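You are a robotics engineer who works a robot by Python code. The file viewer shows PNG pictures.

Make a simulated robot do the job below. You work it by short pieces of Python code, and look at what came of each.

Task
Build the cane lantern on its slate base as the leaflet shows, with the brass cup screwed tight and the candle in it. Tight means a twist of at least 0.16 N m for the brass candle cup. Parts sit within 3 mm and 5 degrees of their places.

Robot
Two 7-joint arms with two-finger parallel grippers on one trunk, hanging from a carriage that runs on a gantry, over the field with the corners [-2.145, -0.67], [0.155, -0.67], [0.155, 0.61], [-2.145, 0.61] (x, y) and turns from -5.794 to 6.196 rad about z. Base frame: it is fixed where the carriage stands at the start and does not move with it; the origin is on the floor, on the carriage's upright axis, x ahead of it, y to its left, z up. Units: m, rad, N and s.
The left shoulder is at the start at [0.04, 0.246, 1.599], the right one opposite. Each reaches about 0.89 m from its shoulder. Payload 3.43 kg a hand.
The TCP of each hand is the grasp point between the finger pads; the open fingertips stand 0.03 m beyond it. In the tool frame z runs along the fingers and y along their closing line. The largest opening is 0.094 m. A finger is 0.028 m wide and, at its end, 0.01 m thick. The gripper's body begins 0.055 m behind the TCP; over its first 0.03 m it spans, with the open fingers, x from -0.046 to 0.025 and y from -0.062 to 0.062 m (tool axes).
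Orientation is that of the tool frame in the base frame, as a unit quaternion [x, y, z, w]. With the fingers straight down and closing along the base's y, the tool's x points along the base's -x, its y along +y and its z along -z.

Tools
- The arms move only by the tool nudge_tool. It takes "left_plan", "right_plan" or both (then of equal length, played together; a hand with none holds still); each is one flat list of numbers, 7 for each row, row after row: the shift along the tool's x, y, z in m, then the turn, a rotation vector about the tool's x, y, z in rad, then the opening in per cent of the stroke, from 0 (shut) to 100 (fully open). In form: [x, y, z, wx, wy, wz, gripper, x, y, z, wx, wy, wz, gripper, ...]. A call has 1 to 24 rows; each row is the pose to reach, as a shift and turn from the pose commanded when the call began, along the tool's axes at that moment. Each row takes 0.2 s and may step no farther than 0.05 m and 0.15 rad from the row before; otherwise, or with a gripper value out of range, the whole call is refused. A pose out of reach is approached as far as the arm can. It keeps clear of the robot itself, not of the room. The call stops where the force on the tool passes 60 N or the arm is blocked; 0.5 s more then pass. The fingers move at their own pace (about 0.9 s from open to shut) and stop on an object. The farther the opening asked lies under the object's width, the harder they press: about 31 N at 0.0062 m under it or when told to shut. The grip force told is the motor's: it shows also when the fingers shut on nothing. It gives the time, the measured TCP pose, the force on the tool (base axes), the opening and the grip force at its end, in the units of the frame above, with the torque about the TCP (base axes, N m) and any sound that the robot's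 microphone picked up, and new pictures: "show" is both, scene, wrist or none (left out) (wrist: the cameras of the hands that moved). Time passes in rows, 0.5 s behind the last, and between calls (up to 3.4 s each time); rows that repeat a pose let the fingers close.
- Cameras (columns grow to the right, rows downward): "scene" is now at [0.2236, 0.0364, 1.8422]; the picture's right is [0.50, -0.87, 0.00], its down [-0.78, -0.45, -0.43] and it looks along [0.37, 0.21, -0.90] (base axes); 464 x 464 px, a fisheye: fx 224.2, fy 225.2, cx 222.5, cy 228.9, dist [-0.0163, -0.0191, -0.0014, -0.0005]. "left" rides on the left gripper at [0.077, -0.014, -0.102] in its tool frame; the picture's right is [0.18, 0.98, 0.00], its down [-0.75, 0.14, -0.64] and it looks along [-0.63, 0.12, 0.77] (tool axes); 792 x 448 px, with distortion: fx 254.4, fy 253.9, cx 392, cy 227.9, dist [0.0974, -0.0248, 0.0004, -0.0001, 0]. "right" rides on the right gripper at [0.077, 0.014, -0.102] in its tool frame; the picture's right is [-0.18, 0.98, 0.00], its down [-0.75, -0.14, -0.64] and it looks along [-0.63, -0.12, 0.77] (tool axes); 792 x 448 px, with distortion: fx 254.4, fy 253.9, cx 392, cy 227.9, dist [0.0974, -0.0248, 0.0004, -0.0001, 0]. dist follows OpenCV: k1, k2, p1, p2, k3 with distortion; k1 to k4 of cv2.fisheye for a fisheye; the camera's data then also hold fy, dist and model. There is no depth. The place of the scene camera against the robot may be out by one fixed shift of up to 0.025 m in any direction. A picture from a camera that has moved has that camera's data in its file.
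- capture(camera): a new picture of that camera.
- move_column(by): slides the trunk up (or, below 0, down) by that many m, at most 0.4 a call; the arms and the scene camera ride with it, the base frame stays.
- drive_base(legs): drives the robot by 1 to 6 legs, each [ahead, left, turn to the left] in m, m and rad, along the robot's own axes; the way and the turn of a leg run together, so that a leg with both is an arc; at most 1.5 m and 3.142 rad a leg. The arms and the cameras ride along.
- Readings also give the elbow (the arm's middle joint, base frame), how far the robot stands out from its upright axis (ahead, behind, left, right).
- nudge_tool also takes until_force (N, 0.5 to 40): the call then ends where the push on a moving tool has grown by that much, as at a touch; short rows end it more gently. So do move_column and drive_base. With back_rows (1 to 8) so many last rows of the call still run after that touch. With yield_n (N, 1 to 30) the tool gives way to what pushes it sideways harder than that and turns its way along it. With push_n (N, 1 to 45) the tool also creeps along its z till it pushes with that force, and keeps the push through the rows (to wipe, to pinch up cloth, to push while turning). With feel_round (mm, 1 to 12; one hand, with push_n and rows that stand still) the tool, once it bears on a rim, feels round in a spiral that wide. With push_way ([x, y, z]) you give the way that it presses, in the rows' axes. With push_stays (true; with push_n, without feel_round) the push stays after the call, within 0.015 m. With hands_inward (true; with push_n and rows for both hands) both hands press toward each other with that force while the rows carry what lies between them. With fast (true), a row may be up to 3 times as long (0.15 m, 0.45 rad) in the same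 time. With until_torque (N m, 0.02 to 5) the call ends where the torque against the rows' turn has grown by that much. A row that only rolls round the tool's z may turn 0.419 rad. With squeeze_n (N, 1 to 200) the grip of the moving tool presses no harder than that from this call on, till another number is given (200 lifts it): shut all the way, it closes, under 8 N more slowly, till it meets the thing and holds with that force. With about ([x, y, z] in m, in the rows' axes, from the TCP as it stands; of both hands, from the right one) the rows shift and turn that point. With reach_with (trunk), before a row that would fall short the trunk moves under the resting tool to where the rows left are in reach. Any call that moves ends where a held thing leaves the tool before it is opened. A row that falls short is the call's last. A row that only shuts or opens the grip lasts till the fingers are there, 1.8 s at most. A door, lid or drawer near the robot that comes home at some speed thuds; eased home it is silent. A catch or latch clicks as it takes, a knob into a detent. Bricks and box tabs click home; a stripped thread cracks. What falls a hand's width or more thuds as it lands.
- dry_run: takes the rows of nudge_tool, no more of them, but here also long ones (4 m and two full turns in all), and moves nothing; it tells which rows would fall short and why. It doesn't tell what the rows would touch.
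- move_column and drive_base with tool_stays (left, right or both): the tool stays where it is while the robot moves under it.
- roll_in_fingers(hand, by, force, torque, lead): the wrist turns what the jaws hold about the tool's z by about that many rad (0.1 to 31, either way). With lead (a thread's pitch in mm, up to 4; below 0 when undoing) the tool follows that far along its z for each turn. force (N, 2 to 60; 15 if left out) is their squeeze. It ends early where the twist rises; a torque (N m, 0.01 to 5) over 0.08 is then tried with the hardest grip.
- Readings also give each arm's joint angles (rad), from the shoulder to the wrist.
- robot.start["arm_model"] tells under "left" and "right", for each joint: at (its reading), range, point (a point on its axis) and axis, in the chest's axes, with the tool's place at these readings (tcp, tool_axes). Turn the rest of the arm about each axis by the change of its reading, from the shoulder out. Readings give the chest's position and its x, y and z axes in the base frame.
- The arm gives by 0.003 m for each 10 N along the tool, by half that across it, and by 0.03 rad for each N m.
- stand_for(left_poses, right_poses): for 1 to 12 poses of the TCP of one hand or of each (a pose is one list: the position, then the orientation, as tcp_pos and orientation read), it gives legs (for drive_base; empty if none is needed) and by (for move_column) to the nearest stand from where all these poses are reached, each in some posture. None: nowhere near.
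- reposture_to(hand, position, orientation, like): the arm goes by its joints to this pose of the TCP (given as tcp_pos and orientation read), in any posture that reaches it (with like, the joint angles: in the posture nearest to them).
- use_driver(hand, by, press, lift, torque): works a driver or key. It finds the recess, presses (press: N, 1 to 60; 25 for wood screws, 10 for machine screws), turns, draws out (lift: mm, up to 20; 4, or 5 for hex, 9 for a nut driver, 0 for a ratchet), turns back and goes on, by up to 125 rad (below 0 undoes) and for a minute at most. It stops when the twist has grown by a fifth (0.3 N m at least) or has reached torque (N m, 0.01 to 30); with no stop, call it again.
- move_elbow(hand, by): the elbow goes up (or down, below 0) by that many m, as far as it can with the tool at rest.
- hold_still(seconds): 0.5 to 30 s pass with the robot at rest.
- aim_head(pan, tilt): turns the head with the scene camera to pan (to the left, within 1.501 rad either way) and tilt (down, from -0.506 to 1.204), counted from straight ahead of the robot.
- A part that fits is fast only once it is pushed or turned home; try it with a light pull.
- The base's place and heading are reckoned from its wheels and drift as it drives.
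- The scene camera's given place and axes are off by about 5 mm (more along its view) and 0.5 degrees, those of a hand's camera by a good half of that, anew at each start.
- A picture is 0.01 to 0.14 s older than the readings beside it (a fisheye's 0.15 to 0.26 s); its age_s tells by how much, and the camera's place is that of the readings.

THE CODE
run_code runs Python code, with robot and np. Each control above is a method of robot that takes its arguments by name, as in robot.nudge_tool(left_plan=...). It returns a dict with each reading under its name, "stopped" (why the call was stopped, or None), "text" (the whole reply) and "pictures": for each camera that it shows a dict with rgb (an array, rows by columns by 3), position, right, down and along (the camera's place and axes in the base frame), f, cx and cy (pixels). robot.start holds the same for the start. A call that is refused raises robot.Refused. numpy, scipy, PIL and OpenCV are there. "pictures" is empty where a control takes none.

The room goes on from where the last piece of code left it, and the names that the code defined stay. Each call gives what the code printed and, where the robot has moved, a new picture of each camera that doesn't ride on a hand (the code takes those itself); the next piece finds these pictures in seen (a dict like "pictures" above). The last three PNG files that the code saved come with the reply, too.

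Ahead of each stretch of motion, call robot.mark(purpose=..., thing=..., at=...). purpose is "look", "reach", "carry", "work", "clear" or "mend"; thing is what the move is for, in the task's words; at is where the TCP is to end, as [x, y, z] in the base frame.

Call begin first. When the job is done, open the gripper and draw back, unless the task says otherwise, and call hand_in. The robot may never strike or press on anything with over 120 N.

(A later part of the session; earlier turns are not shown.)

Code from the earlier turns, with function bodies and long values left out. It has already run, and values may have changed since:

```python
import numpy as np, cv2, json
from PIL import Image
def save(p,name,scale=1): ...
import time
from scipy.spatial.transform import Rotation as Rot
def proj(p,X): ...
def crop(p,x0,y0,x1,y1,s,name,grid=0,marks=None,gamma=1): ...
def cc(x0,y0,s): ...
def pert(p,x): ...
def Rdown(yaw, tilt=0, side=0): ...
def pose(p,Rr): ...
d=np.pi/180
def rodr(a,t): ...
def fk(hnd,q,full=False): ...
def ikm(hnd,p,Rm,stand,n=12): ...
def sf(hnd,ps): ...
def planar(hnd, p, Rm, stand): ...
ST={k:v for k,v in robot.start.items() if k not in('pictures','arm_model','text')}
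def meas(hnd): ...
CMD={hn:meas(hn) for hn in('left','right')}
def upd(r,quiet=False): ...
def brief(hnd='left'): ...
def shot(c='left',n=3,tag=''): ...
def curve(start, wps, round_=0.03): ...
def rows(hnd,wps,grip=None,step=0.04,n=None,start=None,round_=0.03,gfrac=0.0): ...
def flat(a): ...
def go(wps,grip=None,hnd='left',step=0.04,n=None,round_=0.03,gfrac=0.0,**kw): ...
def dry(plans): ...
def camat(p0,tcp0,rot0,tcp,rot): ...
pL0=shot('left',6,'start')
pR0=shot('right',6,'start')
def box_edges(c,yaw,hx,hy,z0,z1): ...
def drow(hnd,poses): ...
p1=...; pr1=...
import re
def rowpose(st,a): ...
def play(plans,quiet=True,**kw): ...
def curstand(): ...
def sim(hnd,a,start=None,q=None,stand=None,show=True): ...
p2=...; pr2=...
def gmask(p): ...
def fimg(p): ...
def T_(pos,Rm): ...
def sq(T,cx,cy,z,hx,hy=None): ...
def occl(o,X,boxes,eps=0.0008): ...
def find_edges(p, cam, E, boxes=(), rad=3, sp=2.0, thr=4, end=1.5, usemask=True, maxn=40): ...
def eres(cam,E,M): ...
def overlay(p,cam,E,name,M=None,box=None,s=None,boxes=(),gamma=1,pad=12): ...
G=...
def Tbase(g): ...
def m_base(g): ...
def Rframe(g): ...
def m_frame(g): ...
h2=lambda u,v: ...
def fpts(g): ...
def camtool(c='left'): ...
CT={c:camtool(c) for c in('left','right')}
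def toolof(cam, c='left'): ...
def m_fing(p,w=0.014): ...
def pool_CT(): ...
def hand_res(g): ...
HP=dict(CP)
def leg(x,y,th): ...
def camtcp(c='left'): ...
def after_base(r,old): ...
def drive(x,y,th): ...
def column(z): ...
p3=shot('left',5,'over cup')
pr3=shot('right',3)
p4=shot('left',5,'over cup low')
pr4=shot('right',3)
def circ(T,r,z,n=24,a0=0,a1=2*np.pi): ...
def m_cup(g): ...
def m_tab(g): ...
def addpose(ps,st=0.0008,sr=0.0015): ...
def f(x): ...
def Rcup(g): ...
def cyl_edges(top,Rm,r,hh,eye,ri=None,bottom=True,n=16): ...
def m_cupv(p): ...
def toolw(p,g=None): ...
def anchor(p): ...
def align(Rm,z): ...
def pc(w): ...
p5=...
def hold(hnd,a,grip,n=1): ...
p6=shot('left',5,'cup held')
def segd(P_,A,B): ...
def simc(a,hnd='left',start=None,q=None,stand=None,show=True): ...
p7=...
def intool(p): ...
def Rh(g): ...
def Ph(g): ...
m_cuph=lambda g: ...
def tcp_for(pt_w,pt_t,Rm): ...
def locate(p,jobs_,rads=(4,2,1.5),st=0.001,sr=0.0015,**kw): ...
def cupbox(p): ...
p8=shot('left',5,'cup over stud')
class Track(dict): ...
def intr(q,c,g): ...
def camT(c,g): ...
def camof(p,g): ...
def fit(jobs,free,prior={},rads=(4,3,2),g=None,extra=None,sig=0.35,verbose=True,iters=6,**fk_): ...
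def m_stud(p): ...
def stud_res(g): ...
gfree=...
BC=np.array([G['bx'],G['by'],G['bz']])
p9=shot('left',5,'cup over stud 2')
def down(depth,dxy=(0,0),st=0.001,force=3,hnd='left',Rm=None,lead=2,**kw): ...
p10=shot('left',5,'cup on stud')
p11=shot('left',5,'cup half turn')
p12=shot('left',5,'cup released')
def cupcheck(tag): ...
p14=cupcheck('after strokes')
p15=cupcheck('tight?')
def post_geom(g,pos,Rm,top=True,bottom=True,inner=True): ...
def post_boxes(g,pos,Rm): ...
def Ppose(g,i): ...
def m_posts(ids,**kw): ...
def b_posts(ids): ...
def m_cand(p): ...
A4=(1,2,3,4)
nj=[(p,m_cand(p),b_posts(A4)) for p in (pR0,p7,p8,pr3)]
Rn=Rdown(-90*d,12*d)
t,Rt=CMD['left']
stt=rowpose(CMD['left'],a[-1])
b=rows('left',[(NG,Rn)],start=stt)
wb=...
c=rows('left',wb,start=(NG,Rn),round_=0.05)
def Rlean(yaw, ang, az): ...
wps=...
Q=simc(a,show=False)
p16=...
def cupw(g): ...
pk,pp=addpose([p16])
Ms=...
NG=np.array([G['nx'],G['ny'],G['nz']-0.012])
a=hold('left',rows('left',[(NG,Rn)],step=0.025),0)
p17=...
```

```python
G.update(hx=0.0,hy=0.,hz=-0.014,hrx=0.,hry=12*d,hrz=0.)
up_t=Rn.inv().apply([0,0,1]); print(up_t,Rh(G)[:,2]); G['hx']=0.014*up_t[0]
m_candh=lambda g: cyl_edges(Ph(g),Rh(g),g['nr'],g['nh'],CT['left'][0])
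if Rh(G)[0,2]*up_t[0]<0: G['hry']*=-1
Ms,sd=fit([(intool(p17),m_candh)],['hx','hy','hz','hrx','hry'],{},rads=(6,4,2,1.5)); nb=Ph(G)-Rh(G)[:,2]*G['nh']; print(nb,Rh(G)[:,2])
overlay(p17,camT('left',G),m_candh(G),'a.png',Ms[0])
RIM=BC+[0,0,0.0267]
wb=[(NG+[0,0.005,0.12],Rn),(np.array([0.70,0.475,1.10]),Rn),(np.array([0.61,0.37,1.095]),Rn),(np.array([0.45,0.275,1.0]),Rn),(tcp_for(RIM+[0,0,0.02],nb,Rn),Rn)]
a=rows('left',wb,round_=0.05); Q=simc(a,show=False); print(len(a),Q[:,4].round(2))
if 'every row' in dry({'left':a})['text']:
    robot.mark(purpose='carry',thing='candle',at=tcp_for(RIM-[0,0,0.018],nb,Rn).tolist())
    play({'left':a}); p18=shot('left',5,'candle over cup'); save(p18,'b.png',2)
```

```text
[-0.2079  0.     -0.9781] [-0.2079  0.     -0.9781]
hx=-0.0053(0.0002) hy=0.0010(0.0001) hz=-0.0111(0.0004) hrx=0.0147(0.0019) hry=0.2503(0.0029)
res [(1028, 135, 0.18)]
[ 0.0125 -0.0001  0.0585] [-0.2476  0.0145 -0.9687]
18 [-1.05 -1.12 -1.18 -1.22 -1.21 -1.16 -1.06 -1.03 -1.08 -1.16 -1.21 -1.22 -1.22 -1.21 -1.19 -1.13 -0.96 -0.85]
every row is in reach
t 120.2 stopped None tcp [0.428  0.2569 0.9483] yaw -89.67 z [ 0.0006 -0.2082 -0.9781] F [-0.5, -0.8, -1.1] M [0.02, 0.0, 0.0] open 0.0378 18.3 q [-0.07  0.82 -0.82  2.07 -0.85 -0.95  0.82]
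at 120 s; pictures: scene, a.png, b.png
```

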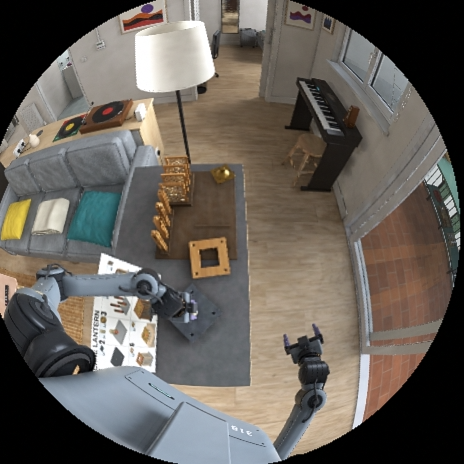

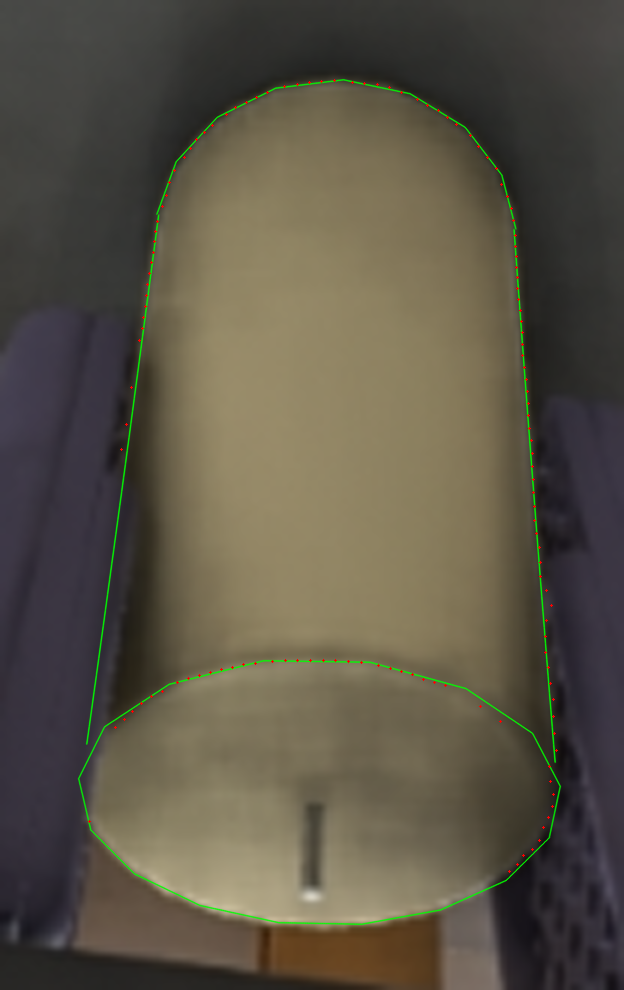

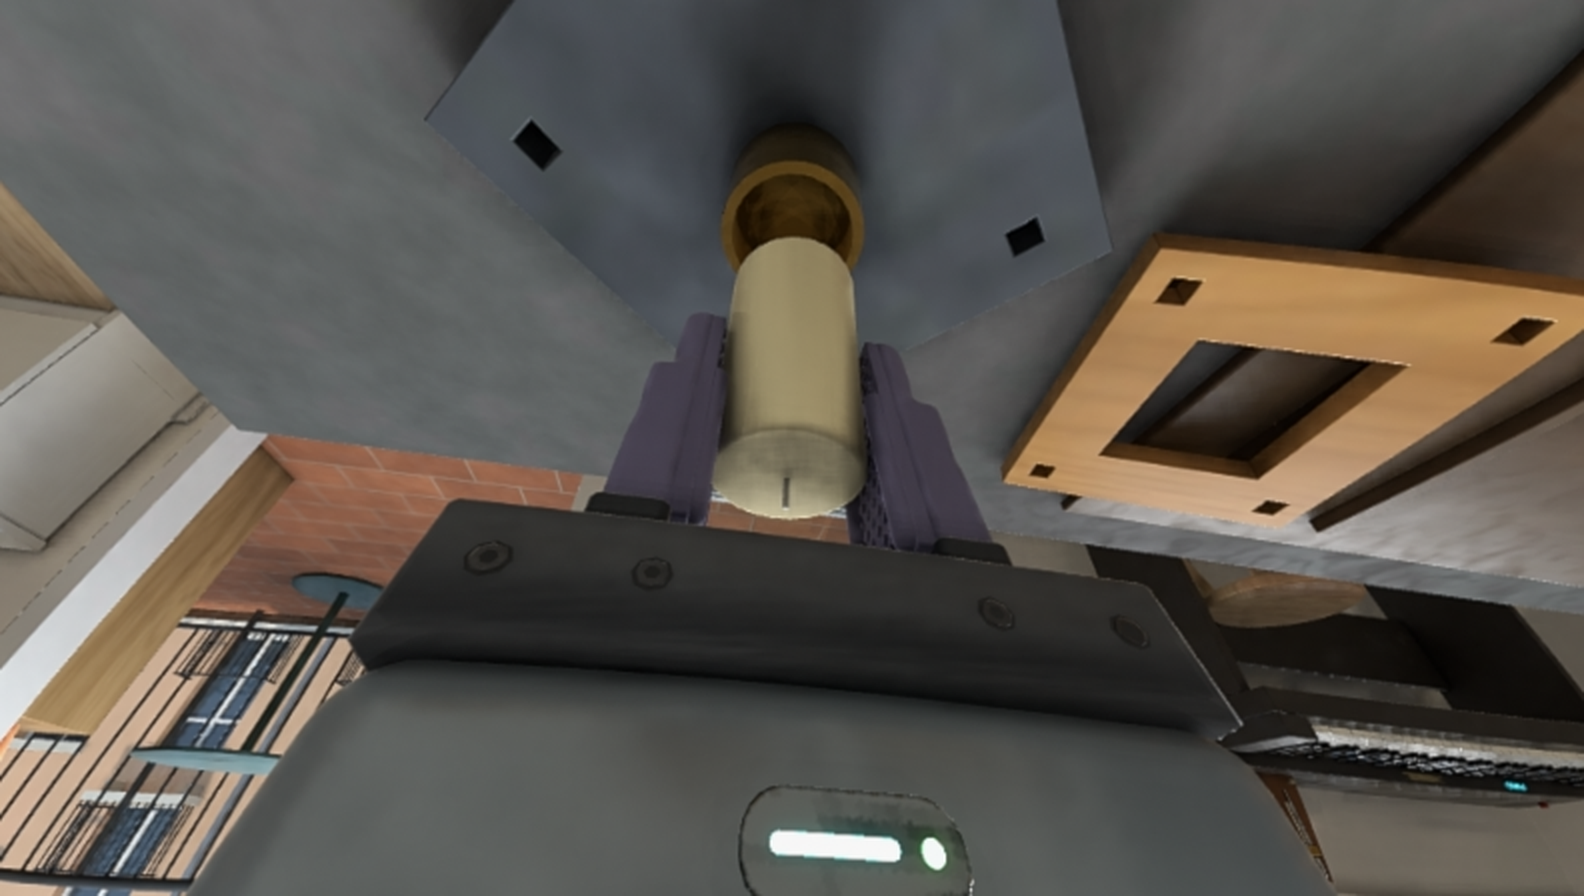

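```python
Ms=locate(p17,[(m_posts((1,),inner=False),b_posts(A4)),(m_base,cupw),m_frame],rads=(3,2,1.5))
t17,R17=toolw(p17); print(t17,R17.apply([0,0,1]))
def cand_edges(top,Rm,g,eye):
    E=cyl_edges(top,Rm,g['nr'],g['nh'],eye)[16:]; return E+circ(T_(top,Rm),g['nr']-g['nc'],g['nc'],16)
G['nc']=0.001
eye=camof(p17,G)['position']; eye16=camof(p16,G)['position']
Gk=dict(G)
Ms,sd=fit([(p17,lambda g:cand_edges(np.array([g['nx'],g['ny'],g['nz']]),np.eye(3),g,eye))],['nx','ny','nz','nc'],{'nz':0.001,'nc':0.0005},rads=(4,2,1.5,1),g=Gk)
up_t=R17.inv().apply([0,0,1]); nb=R17.inv().apply(np.array([Gk['nx'],Gk['ny'],Gk['nz']-Gk['nh']])-t17); print(nb,up_t)
overlay(p17,camof(p17,G),cand_edges(np.array([Gk['nx'],Gk['ny'],Gk['nz']]),np.eye(3),Gk,eye),'a.png',Ms[0])
def m_cupb(p):
    eye=camof(p,G)['position']
    return lambda g: cyl_edges(np.array([g['bx'],g['by'],g['bz']+g['ch']]),np.eye(3),g['cr'],g['ch'],eye,g['ci'])
def candbox(p):
    def f(g):
        t,Rt=toolw(p,g); return [(t+Rt.apply(nb)+[0,0,0.04],np.eye(3),[0.02,0.02,0.04])]
    return f
Ms=locate(p18,[(m_base,candbox(p18)),m_frame,(m_cupb(p18),candbox(p18))],thr=3); anchor(p18)
t,Rt=toolw(p18); print('candle foot - rim',(t+Rt.apply(nb)-RIM)*1000,Rt.apply(up_t))
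overlay(p18,camof(p18,G),m_base(G)+m_frame(G)+m_cupb(p18)(G),'b.png',np.concatenate(Ms),gamma=0.7,box=(200,0,792,280),s=2)
```

```text
res [(28, 38, 0.19), (28, 91, 0.16), (28, 35, 0.32)]
pose corr [-0.3 -0.4  1.7  0.5  1.5  3.1]
[0.795  0.4793 0.8817] [-0.0003 -0.2084 -0.978 ]
nx=0.7949(0.0001) ny=0.4796(0.0001) nz=0.8952(0.0002) nc=0.0012(0.0001)
res [(28, 131, 0.15)]
[0.0125 0.     0.057 ] [-0.2084 -0.0019 -0.978 ]
res [(29, 123, 0.27), (29, 406, 0.2), (29, 160, 0.21)]
pose corr [ 0.4 -1.2  0.7  4.5  2.2  4.5]
anchor shift [ 2.8878 -9.4318 -4.594 ] mm [3.4718 1.7747 6.5744] mrad
candle foot - rim [ 2.844  -8.9173 16.8603] [-0.0001 -0.004   1.    ]
at 120 s; pictures: a.png, b.png
```

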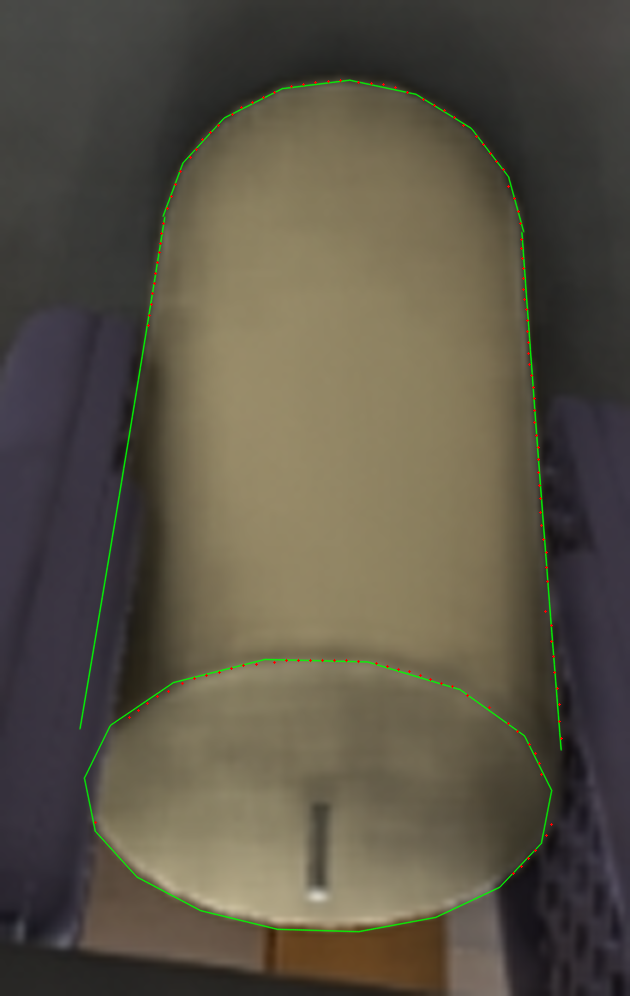

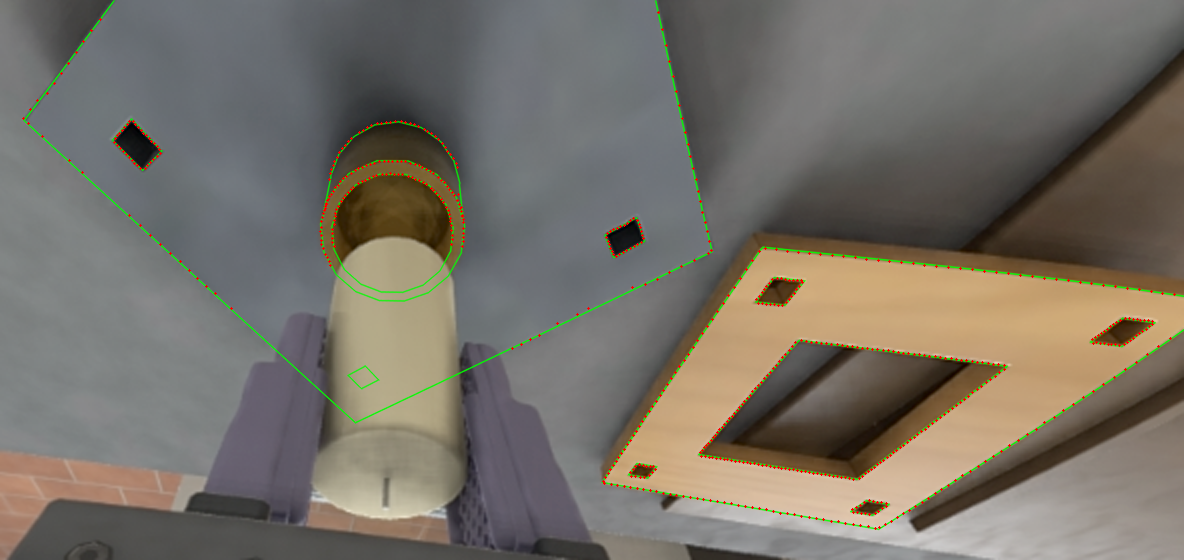

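```python
def skew(v): return np.array([[0,-v[2],v[1]],[v[2],0,-v[0]],[-v[1],v[0],0]])
class KF:
    def __init__(s,pose): s.p,s.R=pose; s.P=np.diag([0.01]*3+[0.03]*3)**2; s.e=np.zeros(6)
    def move(s,row,q=0.0001):
        p,Rm=rowpose((s.p,s.R),row); F=np.eye(6); F[:3,3:]=-skew(p-s.p); s.P=F@s.P@F.T+np.diag([q+0.001*np.linalg.norm(p-s.p)]*3+[0.0003]*3)**2; s.p,s.R=p,Rm
    def see(s,pose,show=True):
        y=np.r_[pose[0]-s.p,(pose[1]*s.R.inv()).as_rotvec()]; Rn_=np.diag([0.001]*3+[0.0025,0.0025,0.006])**2
        K=s.P@np.linalg.inv(s.P+Rn_); dx=K@y; s.P=(np.eye(6)-K)@s.P; s.p=s.p+dx[:3]; s.R=Rot.from_rotvec(dx[3:])*s.R; s.e=y-dx
        if show: print('innov',(y*1000).round(1),'err now',(s.e*1000).round(1))
kf=KF(toolw(p16)); kf.see(toolw(p16)); t16,R16=toolw(p16)
kf.move(np.r_[R16.inv().apply(NG-t16),(R16.inv()*Rn).as_rotvec()]); kf.see(toolw(p17)); kf.move(a[-1]); kf.see(toolw(p18))
CMD['left']=(kf.p,kf.R); MOV=[]
_play1=play
def play(plans,**kw):
    a=plans['left']; q0=np.array(ST['left_joint angles']); c0=CMD['left']; m0=meas('left'); stand=curstand()
    Q=sim('left',a,c0,q0,stand,False); kf.p,kf.R=c0
    try: r=_play1(plans,**kw)
    except RuntimeError:
        kf.p,kf.R=CMD['left']; kf.P+=np.diag([0.005]*3+[0.01]*3)**2; raise
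    if r['stopped'] or kw.get('push_n') or kw.get('yield_n'):
        m=re.search(r'row (\d+)',r['stopped'] or ''); k=int(m.group(1))-1 if m else len(a)-1
        row=a[k].copy(); got=c0[1].inv().apply(meas('left')[0]-m0[0])
        if kw.get('push_n') or kw.get('yield_n'): row[:3]=got; qn=0.001
        else:
            prev=a[k-1][:3] if k>0 else np.zeros(3); u=row[:3]-prev; u/=np.linalg.norm(u)+1e-9; row[:3]+=u*((got-row[:3])@u); qn=0.0002
        kf.move(row,qn); kf.P[2,2]+=0.0015**2; Q=Q[:k+1]
    else: kf.move(a[-1])
    CMD['left']=(kf.p,kf.R); MOV.append(dict(a=a,Q=np.r_[[q0],Q],kw=kw,stopped=r['stopped'],cmd=CMD['left'],q=np.array(ST['left_joint angles']),stand=stand,F=ST['left_force']))
    return r
def anchor(p):
    kf.p,kf.R=CMD['left']; kf.see(toolw(p)); CMD['left']=(kf.p,kf.R)
    if MOV: MOV[-1].update(pic=p['id'],e=kf.e.copy(),act=toolw(p))
def aim(p,Rm,kp=0.5,kr=0.5):
    # commanded pose that should land the hand at (p,Rm), given the present tracking error
    return (np.array(p)-kp*kf.e[:3],Rot.from_rotvec(-kr*kf.e[3:])*Rm)
Rn2=align(Rn,[0,0,0]) if 0 else Rot.from_rotvec(np.cross(Rn.apply(up_t),[0,0,1]))*Rn
go([aim(tcp_for(RIM+[0,0,0.004],nb,Rn2),Rn2)],step=0.01)
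p19=shot('left',5,'candle at rim'); Ms=locate(p19,[(m_base,candbox(p19)),m_frame,(m_cupb(p19),candbox(p19))],thr=3); anchor(p19)
t,Rt=toolw(p19); print('candle foot - rim',(t+Rt.apply(nb)-RIM)*1000,Rt.apply(up_t))
crop(p19,330,50,460,200,8,'a.png',gamma=0.7)
```

```text
innov [0. 0. 0. 0. 0. 0.] err now [0. 0. 0. 0. 0. 0.]
innov [ 1.5  0.5 -2.  -0.5  1.9  7.4] err now [ 0.8  0.2 -1.  -0.3  1.1  3.7]
innov [ 1.3 -8.3 -3.9  3.7  1.   2.8] err now [-0.5 -2.5 -1.7  1.5  2.  -7.5]
t 121.1 stopped None tcp [0.4266 0.2679 0.9354] yaw -90.16 z [-0.0003 -0.2082 -0.9781] F [0.6, -0.5, -1.0] M [-0.02, -0.03, -0.01] open 0.0378 18.4 q [-0.1   0.85 -0.84  2.05 -0.75 -0.92  0.74]
res [(30, 129, 0.24), (30, 403, 0.2), (30, 68, 0.18)]
pose corr [ 0.5 -3.   0.5  5.5  2.4  3.7]
innov [-0.   1.6  0.   4.5  1.2 -5.4] err now [ 0.1  0.9  0.1  3.4  0.8 -3.8]
candle foot - rim [0.2557 3.0353 4.8789] [ 0.0002 -0.0038  1.    ]
at 121 s; pictures: scene, a.png
```

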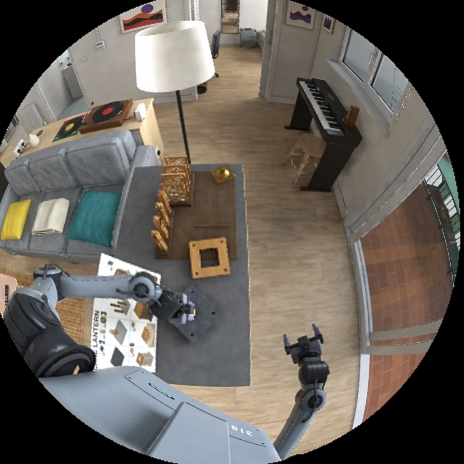

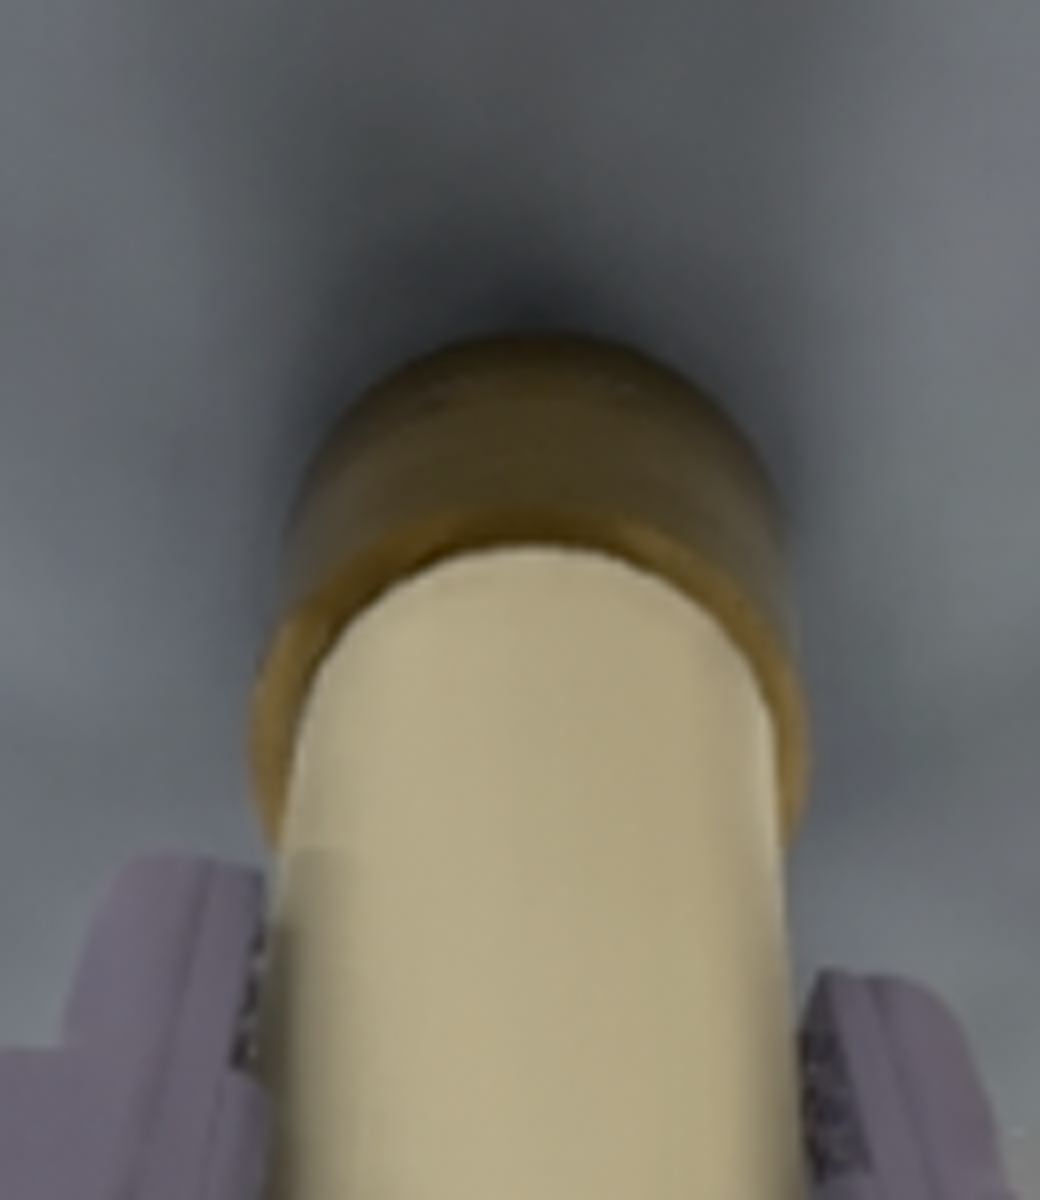

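```python
pool_CT()
def cupb_box(g): return [(np.array([g['bx'],g['by'],g['bz']+0.014]),np.eye(3),[0.024,0.024,0.017])]
GJ=[(p,m_base) for p in (pL0,pR0,p1,pr1,pr2,pr4)]+[(p,m_base,cupbox(p)) for p in(p7,p8,p9,p10,p11,p12,p14,p15)]+[(p,m_base,cupb_box) for p in (p16,p17)]+[(p,m_base,candbox(p)) for p in (p18,p19)]\
  +[(p,m_frame) for p in (pL0,pR0,p1,pr1,p2,p3,p4,pr3,p5,p6,p14,p16,p17,p18,p19)]+[(p,m_cupv(p)) for p in (p2,p3,p4,p5)]+[(p,m_cupb(p),candbox(p)) for p in (p18,)]+[(p,m_cupb(p)) for p in (p14,p15)]
ps={j[0]['id']:j[0] for j in GJ}.values(); pk,pp=addpose(ps,0.0008,0.002); t0=time.time()
Ms,sd=fit(GJ,gfree+pk,{**HP,**pp},rads=(2,1.5),extra=lambda g:hand_res(g),thr=3); print(time.time()-t0)
for p in ps: print(p['id'],np.round([G['p%d_%d'%(p['id'],k)]*1000 for k in range(6)],1),p['q'].round(1))
```

```text
CT [ 0.0776 -0.0143 -0.1019] [0.0008 0.0009 0.0009] 28 [[0.1837, 0.983, -0.0003], [-0.7537, 0.1406, -0.642], [-0.631, 0.1182, 0.7667]]
bx=0.4255(0.0005) by=0.2644(0.0005) byaw=-0.7565(0.0012) bz=0.8457(0.0006) bh=0.0846(0.0001) hs=0.0609(0.0001) hw=0.0054(0.0000) fh=0.0779(0.0001) fi=0.0400(0.0001) fw=0.0057(0.0000) fx=0.6582(0.0005) fy=0.1993(0.0005) fz=0.8444(0.0006) frx=-0.0167(0.0009) fry=-0.1349(0.0008) frz=0.1349(0.0013) L0=-0.0014(0.0001) L1=0.0011(0.0004) L2=0.0005(0.0006) L3=0.0027(0.0007) L4=0.0041(0.0008) L5=-0.0002(0.0007) R0=0.0006(0.0002) R1=0.0001(0.0004) R2=-0.0032(0.0006) R3=0.0017(0.0011) R4=0.0019(0.0011) R5=0.0009(0.0009) kx=0.0250(0.0004) kz=-0.0646(0.0007) ky1=0.0215(0.0002) ky2=0.0391(0.0003) tw=0.0137(0.0001) tz=0.0298(0.0006) to=0.0008(0.0002) cx=0.6459(0.0006) cy=0.0632(0.0005) cz=0.8506(0.0007) cr=0.0229(0.0000) ci=0.0195(0.0000) crx=0.1750(0.0031) cry=-0.1432(0.0034) ch=0.0271(0.0001) s1x=-0.0003(0.0005) s1y=-0.0008(0.0005) s1t=-0.0003(0.0011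)
res [(0, 181, 0.1), (1, 110, 0.21), (3, 180, 0.17), (4, 190, 0.18), (6, 105, 0.19), (11, 99, 0.2), (15, 158, 0.13), (17, 172, 0.1), (19, 175, 0.11), (20, 176, 0.12), (21, 146, 0.16), (22, 144, 0.17), (24, 146, 0.31), (26, 156, 0.21), (27, 100, 0.14), (28, 91, 0.1), (29, 124, 0.22), (30, 128, 0.17), (0, 38, 0.21), (1, 178, 0.16), (3, 70, 0.17), (4, 141, 0.13), (5, 376, 0.11), (8, 108, 0.09), (10, 134, 0.1), (9, 154, 0.14), (13, 119, 0.21), (14, 115, 0.13), (24, 77, 0.08), (27, 33, 0.12), (28, 35, 0.09), (29, 407, 0.07), (30, 403, 0.08), (5, 57, 0.15), (8, 135, 0.11), (10, 182, 0.13), (13, 225, 0.17), (29, 163, 0.2), (24, 260, 0.2), (26, 244, 0.19)]
11.18175220489502
0 [-0.1  0.8 -0.1  1.2  0.1 -0.6] [-0.2 -0.1  0.3  2.   0.  -1.7 -0.3]
1 [ 1.1  1.1 -0.8  2.1  0.   0.7] [ 0.3 -0.2 -0.6  1.5  0.1 -1.8  0.5]
3 [-0.   0.2 -0.8  0.3  0.5 -0.6] [-0.1 -0.   0.2  1.8  0.  -1.7 -0.2]
4 [-0.4 -1.   0.1  0.4 -0.8  0.6] [-0.3 -0.2 -0.   2.  -0.4 -1.4 -0.2]
6 [ 0.2 -0.3 -0.3 -1.  -0.3 -1.4] [-0.6  0.1  0.   2.1 -0.4 -0.9 -0.4]
11 [-0.5  0.1  0.  -0.2 -0.2  0.1] [-0.6  0.1  0.   2.1 -0.4 -0.9 -0.4]
15 [ 0.1  1.   0.4  0.1 -1.1 -1.7] [-0.6  0.2 -0.4  2.1  0.1 -1.5  0. ]
17 [-0.9  0.6  0.1 -0.  -0.1 -0.7] [-0.5  0.2 -0.4  1.9  0.1 -1.4  0. ]
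19 [ 0.5 -0.2  0.  -0.8 -1.1  0.8] [-0.5  0.2 -0.3  1.9  0.1 -1.3  0. ]
20 [-0.4 -0.9  0.6 -0.5 -1.1 -0.2] [-0.5  0.2 -0.4  1.9  0.1 -1.3  0. ]
21 [ 0.2 -0.2 -0.9 -1.2  0.2  1.4] [-0.1  0.6 -0.7  1.8 -1.  -1.2 -1.2]
22 [-0.2  0.5 -0.  -1.4  0.9 -0.9] [-0.1  0.6 -0.7  1.8 -1.  -1.2 -1.2]
24 [ 0.1  0.   0.1  0.2 -0.2 -0.5] [ 0.8  0.7 -2.   1.8 -0.8 -0.8 -2.9]
26 [ 0.6 -0.6 -0.   2.   1.3  0.9] [ 0.1  0.7 -1.1  1.8 -0.9 -1.  -0.2]
27 [ 0.1  0.3  0.1 -0.4  1.   1.5] [ 0.4  1.  -0.6  1.  -1.1 -0.1  0.2]
28 [ 0.1 -0.4  0.9 -0.4  0.4  0.4] [ 0.6  0.8 -0.8  0.6 -1.  -0.1 -0.1]
29 [0.3 0.6 0.2 1.7 1.8 1.2] [-0.1  0.8 -0.8  2.1 -0.8 -0.9  0.8]
30 [ 0.5 -1.  -0.2  2.4  1.6  0. ] [-0.1  0.8 -0.8  2.  -0.7 -0.9  0.7]
5 [-0.8 -0.8  0.5  0.3 -0.6  0.8] [ 0.3 -0.1 -0.2  1.3 -0.3 -1.6 -0.5]
8 [ 0.3  0.1 -0.9  0.3 -0.4 -0.5] [ 0.3 -0.1 -0.2  1.3 -0.3 -1.6 -0.5]
10 [-0.9  0.6  1.3  0.7  0.7 -1.4] [ 0.3 -0.1 -0.2  1.3 -0.3 -1.6 -0.5]
9 [ 0.2 -0.1 -0.2 -0.4  0.8 -0.6] [-0.6  0.1  0.   2.1 -0.4 -0.9 -0.4]
13 [-0.3  0.4  0.4 -0.4 -0.5  2.1] [ 0.4 -0.  -0.6  0.9 -0.2 -1.4 -0.5]
14 [ 0.4 -0.6 -0.6 -0.7 -0.3  0.1] [ 0.5 -0.  -0.7  0.8 -0.2 -1.3 -0.5]
at 121 s; pictures: none, as the robot has not moved
```

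```python
BC=np.array([G['bx'],G['by'],G['bz']]); RIM=BC+[0,0,G['ch']]
t17,R17=toolw(p17); Gk=dict(G); Gk.update(nx=0.795,ny=0.48,nz=0.8945,nc=0.0012)
Ms,sd=fit([(p17,lambda g:cand_edges(np.array([g['nx'],g['ny'],g['nz']]),np.eye(3),g,eye))],['nx','ny','nz','nc'],{'nz':0.001,'nc':0.0005},rads=(4,2,1.5,1),g=Gk)
up_t=R17.inv().apply([0,0,1]); nb=R17.inv().apply(np.array([Gk['nx'],Gk['ny'],Gk['nz']-Gk['nh']])-t17); print(nb,up_t)
t,Rt=toolw(p19); off=t+Rt.apply(nb)-RIM; print('candle foot - rim',off*1000)
kf.e=np.r_[t-CMD['left'][0],(Rt*CMD['left'][1].inv()).as_rotvec()]
def shift(v,Rm=None,n=2,**kw):
    p0,R0_=CMD['left']; return go([(p0+v,Rm or R0_)],n=n,**kw)
shift(np.array([-0.6*off[0],-0.62*off[1],-(off[2]-0.0028)]))
p20=shot('left',5,'candle at rim 2'); Ms=locate(p20,[(m_base,candbox(p20)),m_frame,(m_cupb(p20),candbox(p20))],thr=3); anchor(p20)
t,Rt=toolw(p20); off=t+Rt.apply(nb)-RIM; print('candle foot - rim',off*1000,Rt.apply(up_t))
```

```text
nx=0.7949(0.0001) ny=0.4797(0.0001) nz=0.8940(0.0002) nc=0.0012(0.0001)
res [(28, 131, 0.15)]
[0.0125 0.     0.0571] [-0.2093 -0.0009 -0.9778]
candle foot - rim [0.2239 3.2235 4.6821]
t 121.7 stopped None tcp [0.4252 0.2655 0.9346] yaw -90.16 z [-0.0003 -0.211  -0.9775] F [0.4, -0.1, -0.8] M [0.0, -0.04, -0.01] open 0.0378 18.6 q [-0.1   0.84 -0.85  2.05 -0.74 -0.92  0.73]
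res [(31, 129, 0.19), (31, 402, 0.07), (31, 84, 0.2)]
pose corr [ 1.3 -0.6  0.5  0.6  0.7 -0.3]
innov [-0.8  2.2  0.2 -0.6 -0.  -4.5] err now [-0.6  1.5  0.1 -0.4 -0.  -3.1]
candle foot - rim [-0.872   1.5587  3.6607] [ 0.0003 -0.0007  1.    ]
at 122 s; pictures: scene
```

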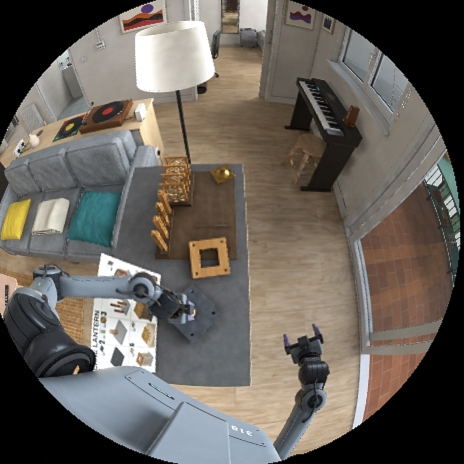

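```python
dxy=-(off[:2]-0.5*kf.e[:2]); print(dxy)
r=down(0.027,dxy,st=0.0015,force=4,lead=1)
p21=shot('left',5,'candle in'); Ms=locate(p21,[(m_base,candbox(p21)),m_frame,(m_cupb(p21),candbox(p21))],thr=3); anchor(p21)
t,Rt=toolw(p21); off=t+Rt.apply(nb)-RIM; print('candle foot - rim',off*1000,Rt.apply(up_t))
crop(p21,300,50,490,280,5,'a.png',gamma=0.7)
```

```text
[ 0.0006 -0.0008]
stopped in row 13 (left hand): the force on the tool changed by as much as was asked; the commanded pose now lies on the row's line, as far along as the tool got
t 124.8 stopped stopped in row 13 (left hand): the force on the tool changed by as much as was asked; the commanded pose now lies on the row's line, as far along as the tool got tcp [0.4266 0.265  0.9179] yaw -90.24 z [-0.0019 -0.2094 -0.9778] F [-0.3, -0.7, -0.5] M [0.03, -0.05, 0.0] open 0.0378 18.3 q [-0.1   0.83 -0.87  1.99 -0.67 -0.9   0.66]
res [(32, 136, 0.2), (32, 361, 0.07), (32, 75, 0.18)]
pose corr [ 0.2 -0.3  0.4  0.8  2.   2.4]
innov [ 0.1  1.6 -0.   0.3  0.1 -3.7] err now [ 0.1  1.2 -0.   0.2  0.1 -3. ]
candle foot - rim [  0.4054   0.921  -13.1738] [ 0.0004 -0.0015  1.    ]
at 125 s; pictures: scene, a.png
```

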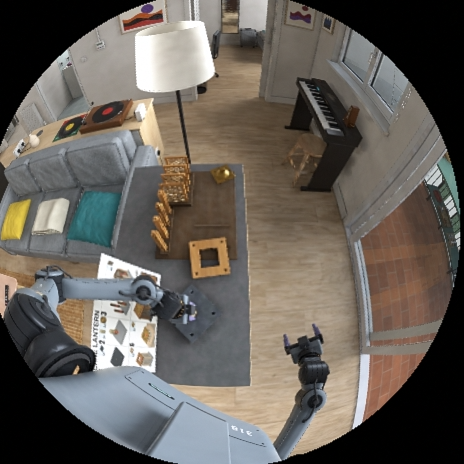

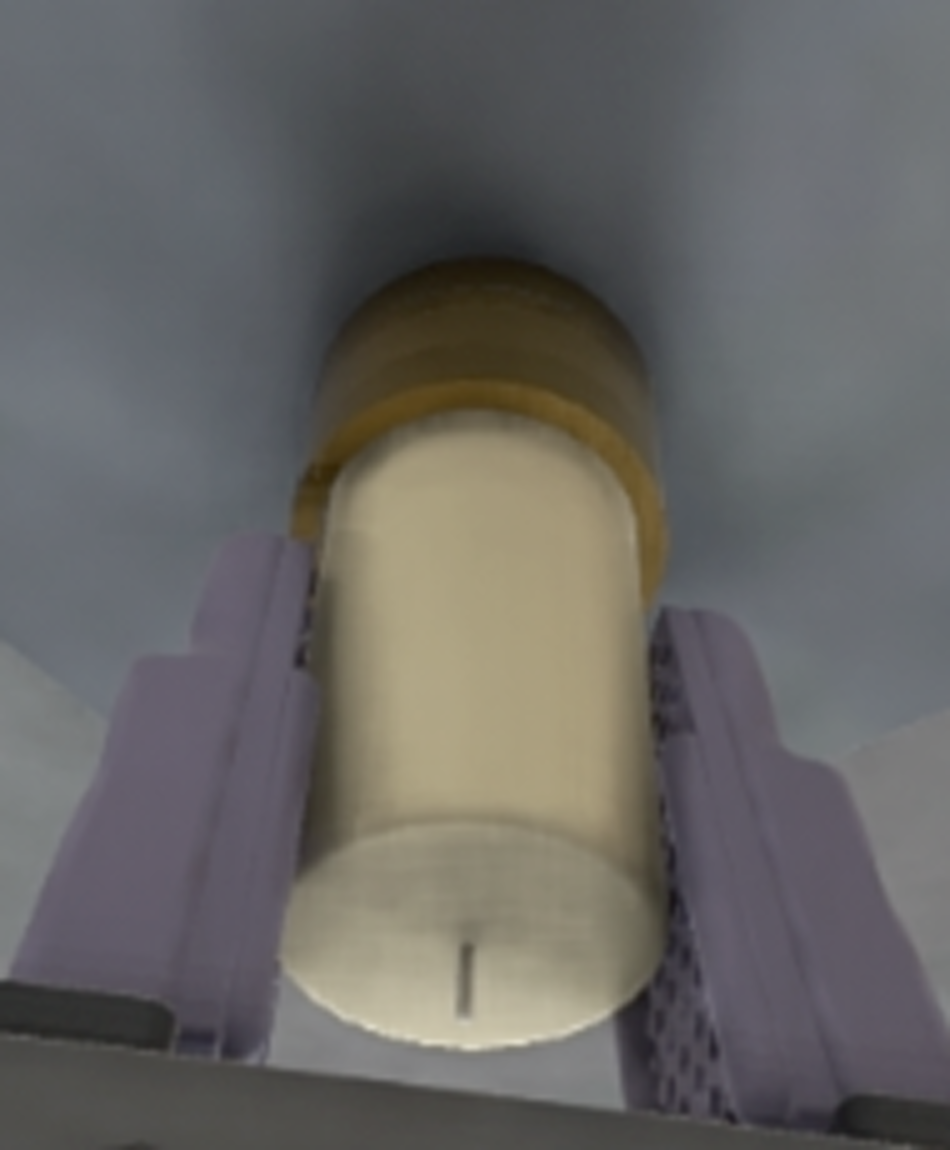

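```python
ims=[]
for p in (p14,p18):
    c=camof(p,G); a=np.arctan2(*(RIM-c['position'])[[1,0]]); E=[]
    for dp in (0.012,0.015,0.018): E+=circ(T_(RIM,np.eye(3)),G['ci'],-dp,4,a-(0.3 if p is p14 else 1.1),a+(0.3 if p is p14 else -0.7))
    uv=proj(c,RIM).astype(int); ims.append(overlay(p,c,E,None,box=(uv[0]-48,uv[1]-48,uv[0]+48,uv[1]+48),s=8,gamma=0.6))
Image.fromarray(np.hstack(ims)).save('a.png')
```

```text
at 125 s; pictures: a.png
```

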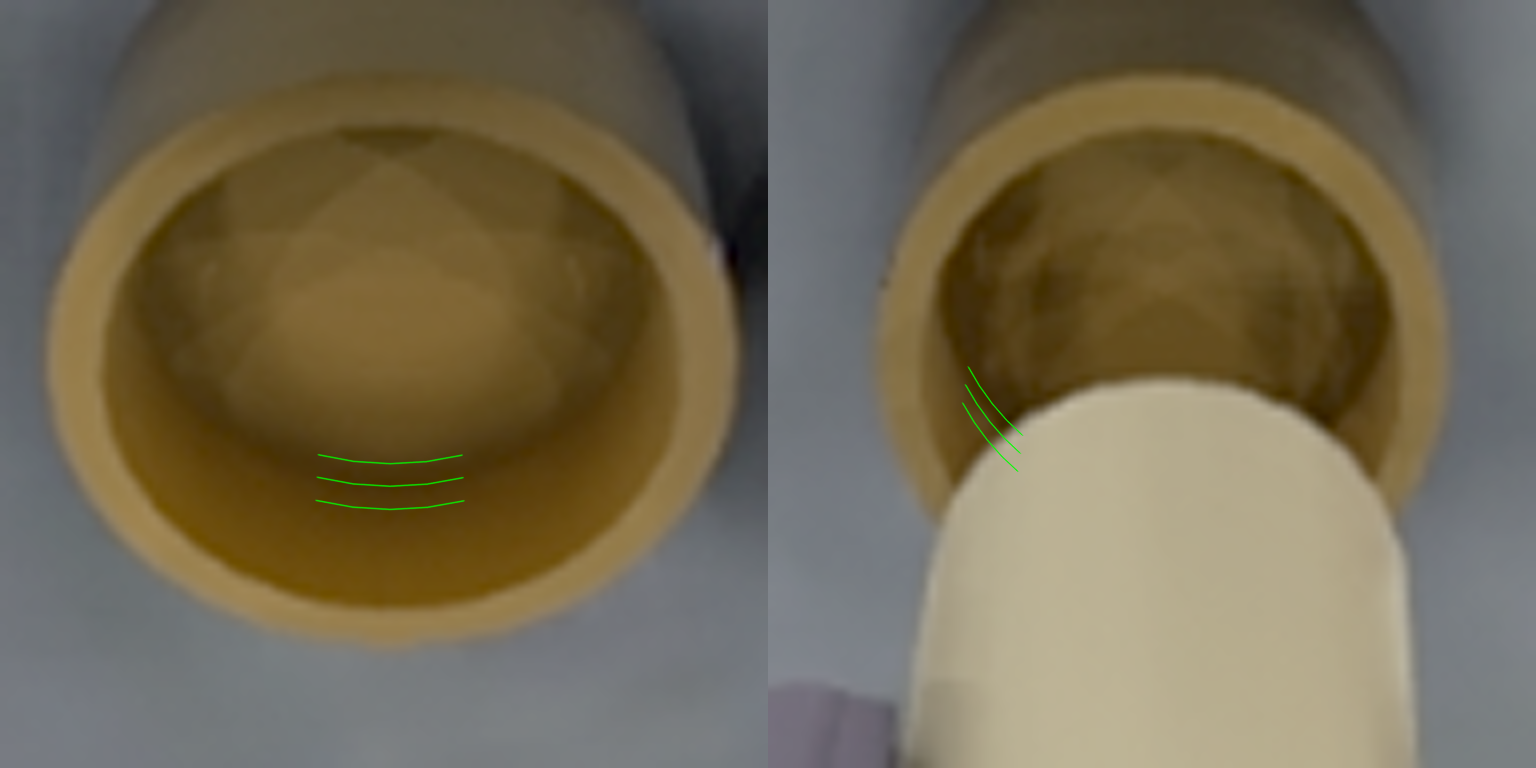

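```python
def mort(k,g=None):
    g=g or G; a,b={'far':(1,1),'left':(-1,1),'near':(-1,-1),'right':(1,-1)}[k]; return Tbase(g)([a*g['hs'],b*g['hs'],0])
for k in('far','left','near','right'): print(k,mort(k))
BY=G['byaw']; INW={'near':BY,'right':BY+90*d,'far':BY+180*d,'left':BY-90*d}   # yaw of the post's local frame in each mortise
def wrap(a): return (a+np.pi)%(2*np.pi)-np.pi
GZ=0.987
def trip(i,k,start,q,stand,show=False,yaw0=0):
    P_=np.array([G['P%dx'%i],G['P%dy'%i],GZ]); yw=wrap(INW[k]-G['P%dw'%i])+yaw0; M=mort(k); M[2]=GZ+0.0023; out=[]
    segs=[[(start[0]+[0,0,0.075],start[1]),(np.array([P_[0]-0.1,0.36,1.085]),Rdown(yaw0)),(P_+[0,0,0.085],Rdown(yaw0))],[(P_,Rdown(yaw0))]]
    via=[np.array([P_[0]-0.02,0.32,1.035]),np.array([0.6,0.3 if k!='right' else 0.22,1.035])]
    if k=='near': via+=[np.array([0.47,0.345,1.035]),np.array([0.38,0.335,1.035])]
    if k=='left': via[1]=np.array([0.55,0.34,1.035])
    n=len(via); segs+=[[(P_+[0,0,0.035],Rdown(yaw0))]+[(v,Rdown(yaw0+(yw-yaw0)*(j+0.3)/(n+0.3))) for j,v in enumerate(via)]+[(M+[0,0,0.035],Rdown(yw))],[(M,Rdown(yw))]]
    for w in segs:
        a=rows('left',w,start=start); Q=sim('left',a,start,q,stand,False); 
        err=max(np.linalg.norm(rodr([0,0,1],stand[2])@fk('left',qq)[0]+[stand[0],stand[1],stand[3]]-rowpose(start,r_)[0]) for qq,r_ in zip(Q,a))
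        print('  P%d'%i,k,'yaw %.0f'%(yw/d),len(a),'min',Q.min(0).round(2),'max',Q.max(0).round(2),'end',Q[-1].round(2),'err %.4f'%err)
        q=Q[-1]; start=w[-1]
    return start,q
for z in (1.5,1.55):
    print(z); stand=curstand()[:3]+(z,); s_=(CMD['left'][0]+[0,0,z-1.5],CMD['left'][1]); q=np.array(ST['left_joint angles'])
    for i,k in((2,'near'),(4,'left'),(1,'right'),(3,'far')): s_,q=trip(i,k,s_,q,stand)
```

```text
far [0.5116 0.2668 0.8457]
left [0.423  0.3505 0.8457]
near [0.3393 0.2619 0.8457]
right [0.4279 0.1782 0.8457]
1.5
  P2 near yaw 47 17 min [-0.1   0.84 -0.97  1.54 -1.45 -0.96  0.75] max [ 0.76  1.17 -0.56  2.21 -0.76 -0.32  2.7 ] end [ 0.76  1.11 -0.96  1.54 -1.42 -0.32  2.39] err 0.0001
  P2 near yaw 47 4 min [ 0.68  1.01 -1.03  1.36 -1.38 -0.36  2.24] max [ 0.75  1.1  -0.98  1.52 -1.22 -0.33  2.37] end [ 0.68  1.01 -1.03  1.36 -1.22 -0.36  2.24] err 0.0000
  P2 near yaw 47 15 min [-0.78 -0.28 -1.01  1.41 -1.45 -1.73  2.21] max [ 0.76  1.04  0.2   2.4  -1.26 -0.36  2.98] end [-0.71 -0.14 -0.08  2.31 -1.42 -1.73  2.71] err 0.0251
  P2 near yaw 47 2 min [-0.67 -0.04 -0.22  2.19 -1.45 -1.68  2.84] max [-0.61  0.09 -0.12  2.25 -1.42 -1.62  2.98] end [-0.61  0.09 -0.22  2.19 -1.42 -1.62  2.98] err 0.0001
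  P4 left yaw -43 17 min [-0.77 -0.38 -0.14  1.16 -1.4  -1.99  0.42] max [ 0.53  0.24  0.59  2.44 -0.48 -1.68  2.82] end [ 0.53  0.24  0.54  1.16 -0.49 -1.75  0.42] err 0.0001
  P4 left yaw -43 4 min [ 0.51  0.25  0.42  0.91 -0.49 -1.71  0.43] max [ 0.52  0.3   0.52  1.13 -0.44 -1.49  0.44] end [ 0.51  0.3   0.42  0.91 -0.44 -1.49  0.43] err 0.0000
  P4 left yaw -43 15 min [-0.74 -0.38  0.32  0.98 -0.8  -1.88  0.06] max [ 0.51  0.29  0.58  2.38 -0.46 -1.55  0.47] end [-0.74 -0.33  0.32  2.38 -0.8  -1.59  0.1 ] err 0.0001
  P4 left yaw -43 2 min [-0.74 -0.25  0.25  2.27 -0.81 -1.54  0.19] max [-0.74 -0.15  0.29  2.33 -0.81 -1.49  0.28] end [-0.74 -0.15  0.25  2.27 -0.81 -1.49  0.28] err 0.0000
  P1 right yaw -133 11 min [-0.76 -0.38  0.28  1.92 -0.83 -1.97 -0.11] max [ 0.05 -0.06  0.55  2.48 -0.22 -1.55  0.26] end [ 0.05 -0.06  0.55  1.92 -0.22 -1.94  0.17] err 0.0001
  P1 right yaw -133 4 min [-0.   -0.06  0.53  1.72 -0.22 -1.9   0.17] max [ 0.04 -0.04  0.55  1.89 -0.22 -1.7   0.21] end [-0.   -0.04  0.53  1.72 -0.22 -1.7   0.21] err 0.0000
  P1 right yaw -133 19 min [-0.4  -0.24 -0.13  1.77 -1.03 -1.87 -0.75] max [ 0.01 -0.04  0.54  2.1  -0.22 -1.76  0.2 ] end [-0.4  -0.2  -0.13  2.1  -1.03 -1.85 -0.75] err 0.0000
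  P1 right yaw -133 2 min [-0.38 -0.15 -0.18  2.   -1.06 -1.79 -0.69] max [-0.36 -0.09 -0.15  2.05 -1.05 -1.74 -0.62] end [-0.36 -0.09 -0.18  2.   -1.06 -1.74 -0.62] err 0.0000
  P3 far yaw -43 22 min [-0.42 -0.34 -0.15  1.48 -1.05 -1.98 -0.83] max [ 0.35  0.13  0.54  2.22 -0.27 -1.8   0.27] end [ 0.35  0.13  0.54  1.48 -0.27 -1.85  0.22] err 0.0001
  P3 far yaw -43 4 min [ 0.31  0.13  0.5   1.27 -0.27 -1.81  0.23] max [ 0.34  0.16  0.53  1.45 -0.26 -1.62  0.25] end [ 0.31  0.16  0.5   1.27 -0.26 -1.62  0.25] err 0.0000
  P3 far yaw -43 11 min [-0.4  -0.19  0.12  1.32 -0.57 -1.85  0.13] max [ 0.31  0.15  0.51  2.17 -0.26 -1.67  0.28] end [-0.4  -0.17  0.12  2.17 -0.57 -1.78  0.14] err 0.0000
  P3 far yaw -43 2 min [-0.4  -0.14  0.09  2.07 -0.58 -1.73  0.17] max [-0.4  -0.1   0.11  2.12 -0.58 -1.68  0.21] end [-0.4  -0.1   0.09  2.07 -0.58 -1.68  0.21] err 0.0000
1.55
  P2 near yaw 47 17 min [-0.1   0.84 -0.84  1.41 -1.45 -0.96  0.75] max [ 0.54  1.04 -0.5   2.2  -0.76 -0.47  2.56] end [ 0.54  0.99 -0.71  1.41 -1.4  -0.47  2.24] err 0.0001
  P2 near yaw 47 4 min [ 0.5   0.87 -0.78  1.18 -1.37 -0.49  2.03] max [ 0.53  0.97 -0.72  1.38 -1.18 -0.48  2.21] end [ 0.5   0.87 -0.78  1.18 -1.18 -0.49  2.03] err 0.0000
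  P2 near yaw 47 15 min [-0.64  0.18 -0.76  1.24 -1.45 -1.53  2.08] max [ 0.56  0.9  -0.07  2.22 -1.17 -0.49  2.98] end [-0.54  0.3  -0.39  2.16 -1.17 -1.53  2.98] err 0.0082
  P2 near yaw 47 2 min [-0.45  0.44 -0.67  2.07 -0.97 -1.45  2.98] max [-0.37  0.53 -0.54  2.12 -0.84 -1.39  2.98] end [-0.37  0.53 -0.67  2.07 -0.84 -1.39  2.98] err 0.0001
  P4 left yaw -43 17 min [-0.69 -0.37 -0.53  0.95 -1.05 -1.88  0.72] max [ 0.54  0.44  0.69  2.3  -0.77 -1.46  2.93] end [ 0.54  0.32  0.48  0.95 -0.77 -1.57  0.72] err 0.0001
  P4 left yaw -43 4 min [ 0.54  0.34  0.25  0.6  -0.75 -1.52  0.61] max [ 0.59  0.4   0.44  0.9  -0.56 -1.24  0.71] end [ 0.59  0.4   0.25  0.6  -0.56 -1.24  0.61] err 0.0001
  P4 left yaw -43 15 min [-0.61 -0.38  0.3   0.7  -1.44 -1.78  0.56] max [ 0.57  0.39  0.7   2.17 -0.63 -1.31  0.85] end [-0.61 -0.12  0.34  2.17 -1.44 -1.47  0.85] err 0.0001
  P4 left yaw -43 2 min [-0.63  0.19 -0.04  2.08 -1.29 -1.34  1.05] max [-0.63  0.37  0.11  2.13 -1.06 -1.26  1.06] end [-0.63  0.37 -0.04  2.08 -1.06 -1.26  1.05] err 0.0000
  P1 right yaw -133 11 min [-0.64 -0.38  0.11  1.8  -1.41 -1.83  0.13] max [ 0.05  0.19  0.62  2.33 -0.42 -1.34  1.11] end [ 0.05 -0.08  0.62  1.8  -0.42 -1.81  0.31] err 0.0001
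  P1 right yaw -133 4 min [-0.01 -0.07  0.54  1.57 -0.42 -1.77  0.32] max [ 0.03 -0.    0.61  1.77 -0.4  -1.56  0.38] end [-0.01 -0.    0.54  1.57 -0.4  -1.56  0.38] err 0.0000
  P1 right yaw -133 19 min [-0.32 -0.16 -0.15  1.63 -1.26 -1.74 -0.44] max [ 0.   -0.02  0.56  1.92 -0.41 -1.62  0.37] end [-0.32 -0.1  -0.15  1.92 -1.26 -1.72 -0.44] err 0.0000
  P1 right yaw -133 2 min [-0.28 -0.01 -0.32  1.81 -1.26 -1.64 -0.34] max [-0.23  0.1  -0.22  1.87 -1.24 -1.55 -0.23] end [-0.23  0.1  -0.32  1.81 -1.24 -1.55 -0.23] err 0.0001
  P3 far yaw -43 22 min [-0.37 -0.34 -0.2   1.34 -1.34 -1.87 -0.57] max [ 0.34  0.14  0.58  2.07 -0.46 -1.66  0.42] end [ 0.34  0.14  0.57  1.34 -0.46 -1.72  0.39] err 0.0000
  P3 far yaw -43 4 min [ 0.32  0.15  0.46  1.08 -0.45 -1.68  0.4 ] max [ 0.33  0.22  0.55  1.31 -0.41 -1.45  0.42] end [ 0.32  0.22  0.46  1.08 -0.41 -1.45  0.42] err 0.0000
  P3 far yaw -43 11 min [-0.38 -0.16  0.14  1.15 -0.78 -1.72  0.34] max [ 0.32  0.2   0.48  2.01 -0.43 -1.52  0.45] end [-0.38 -0.11  0.14  2.01 -0.78 -1.64  0.36] err 0.0000
  P3 far yaw -43 2 min [-0.37 -0.05  0.06  1.91 -0.77 -1.59  0.42] max [-0.37  0.01  0.1   1.96 -0.76 -1.53  0.46] end [-0.37  0.01  0.06  1.91 -0.76 -1.53  0.46] err 0.0000
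at 125 s; pictures: none, as the robot has not moved
```

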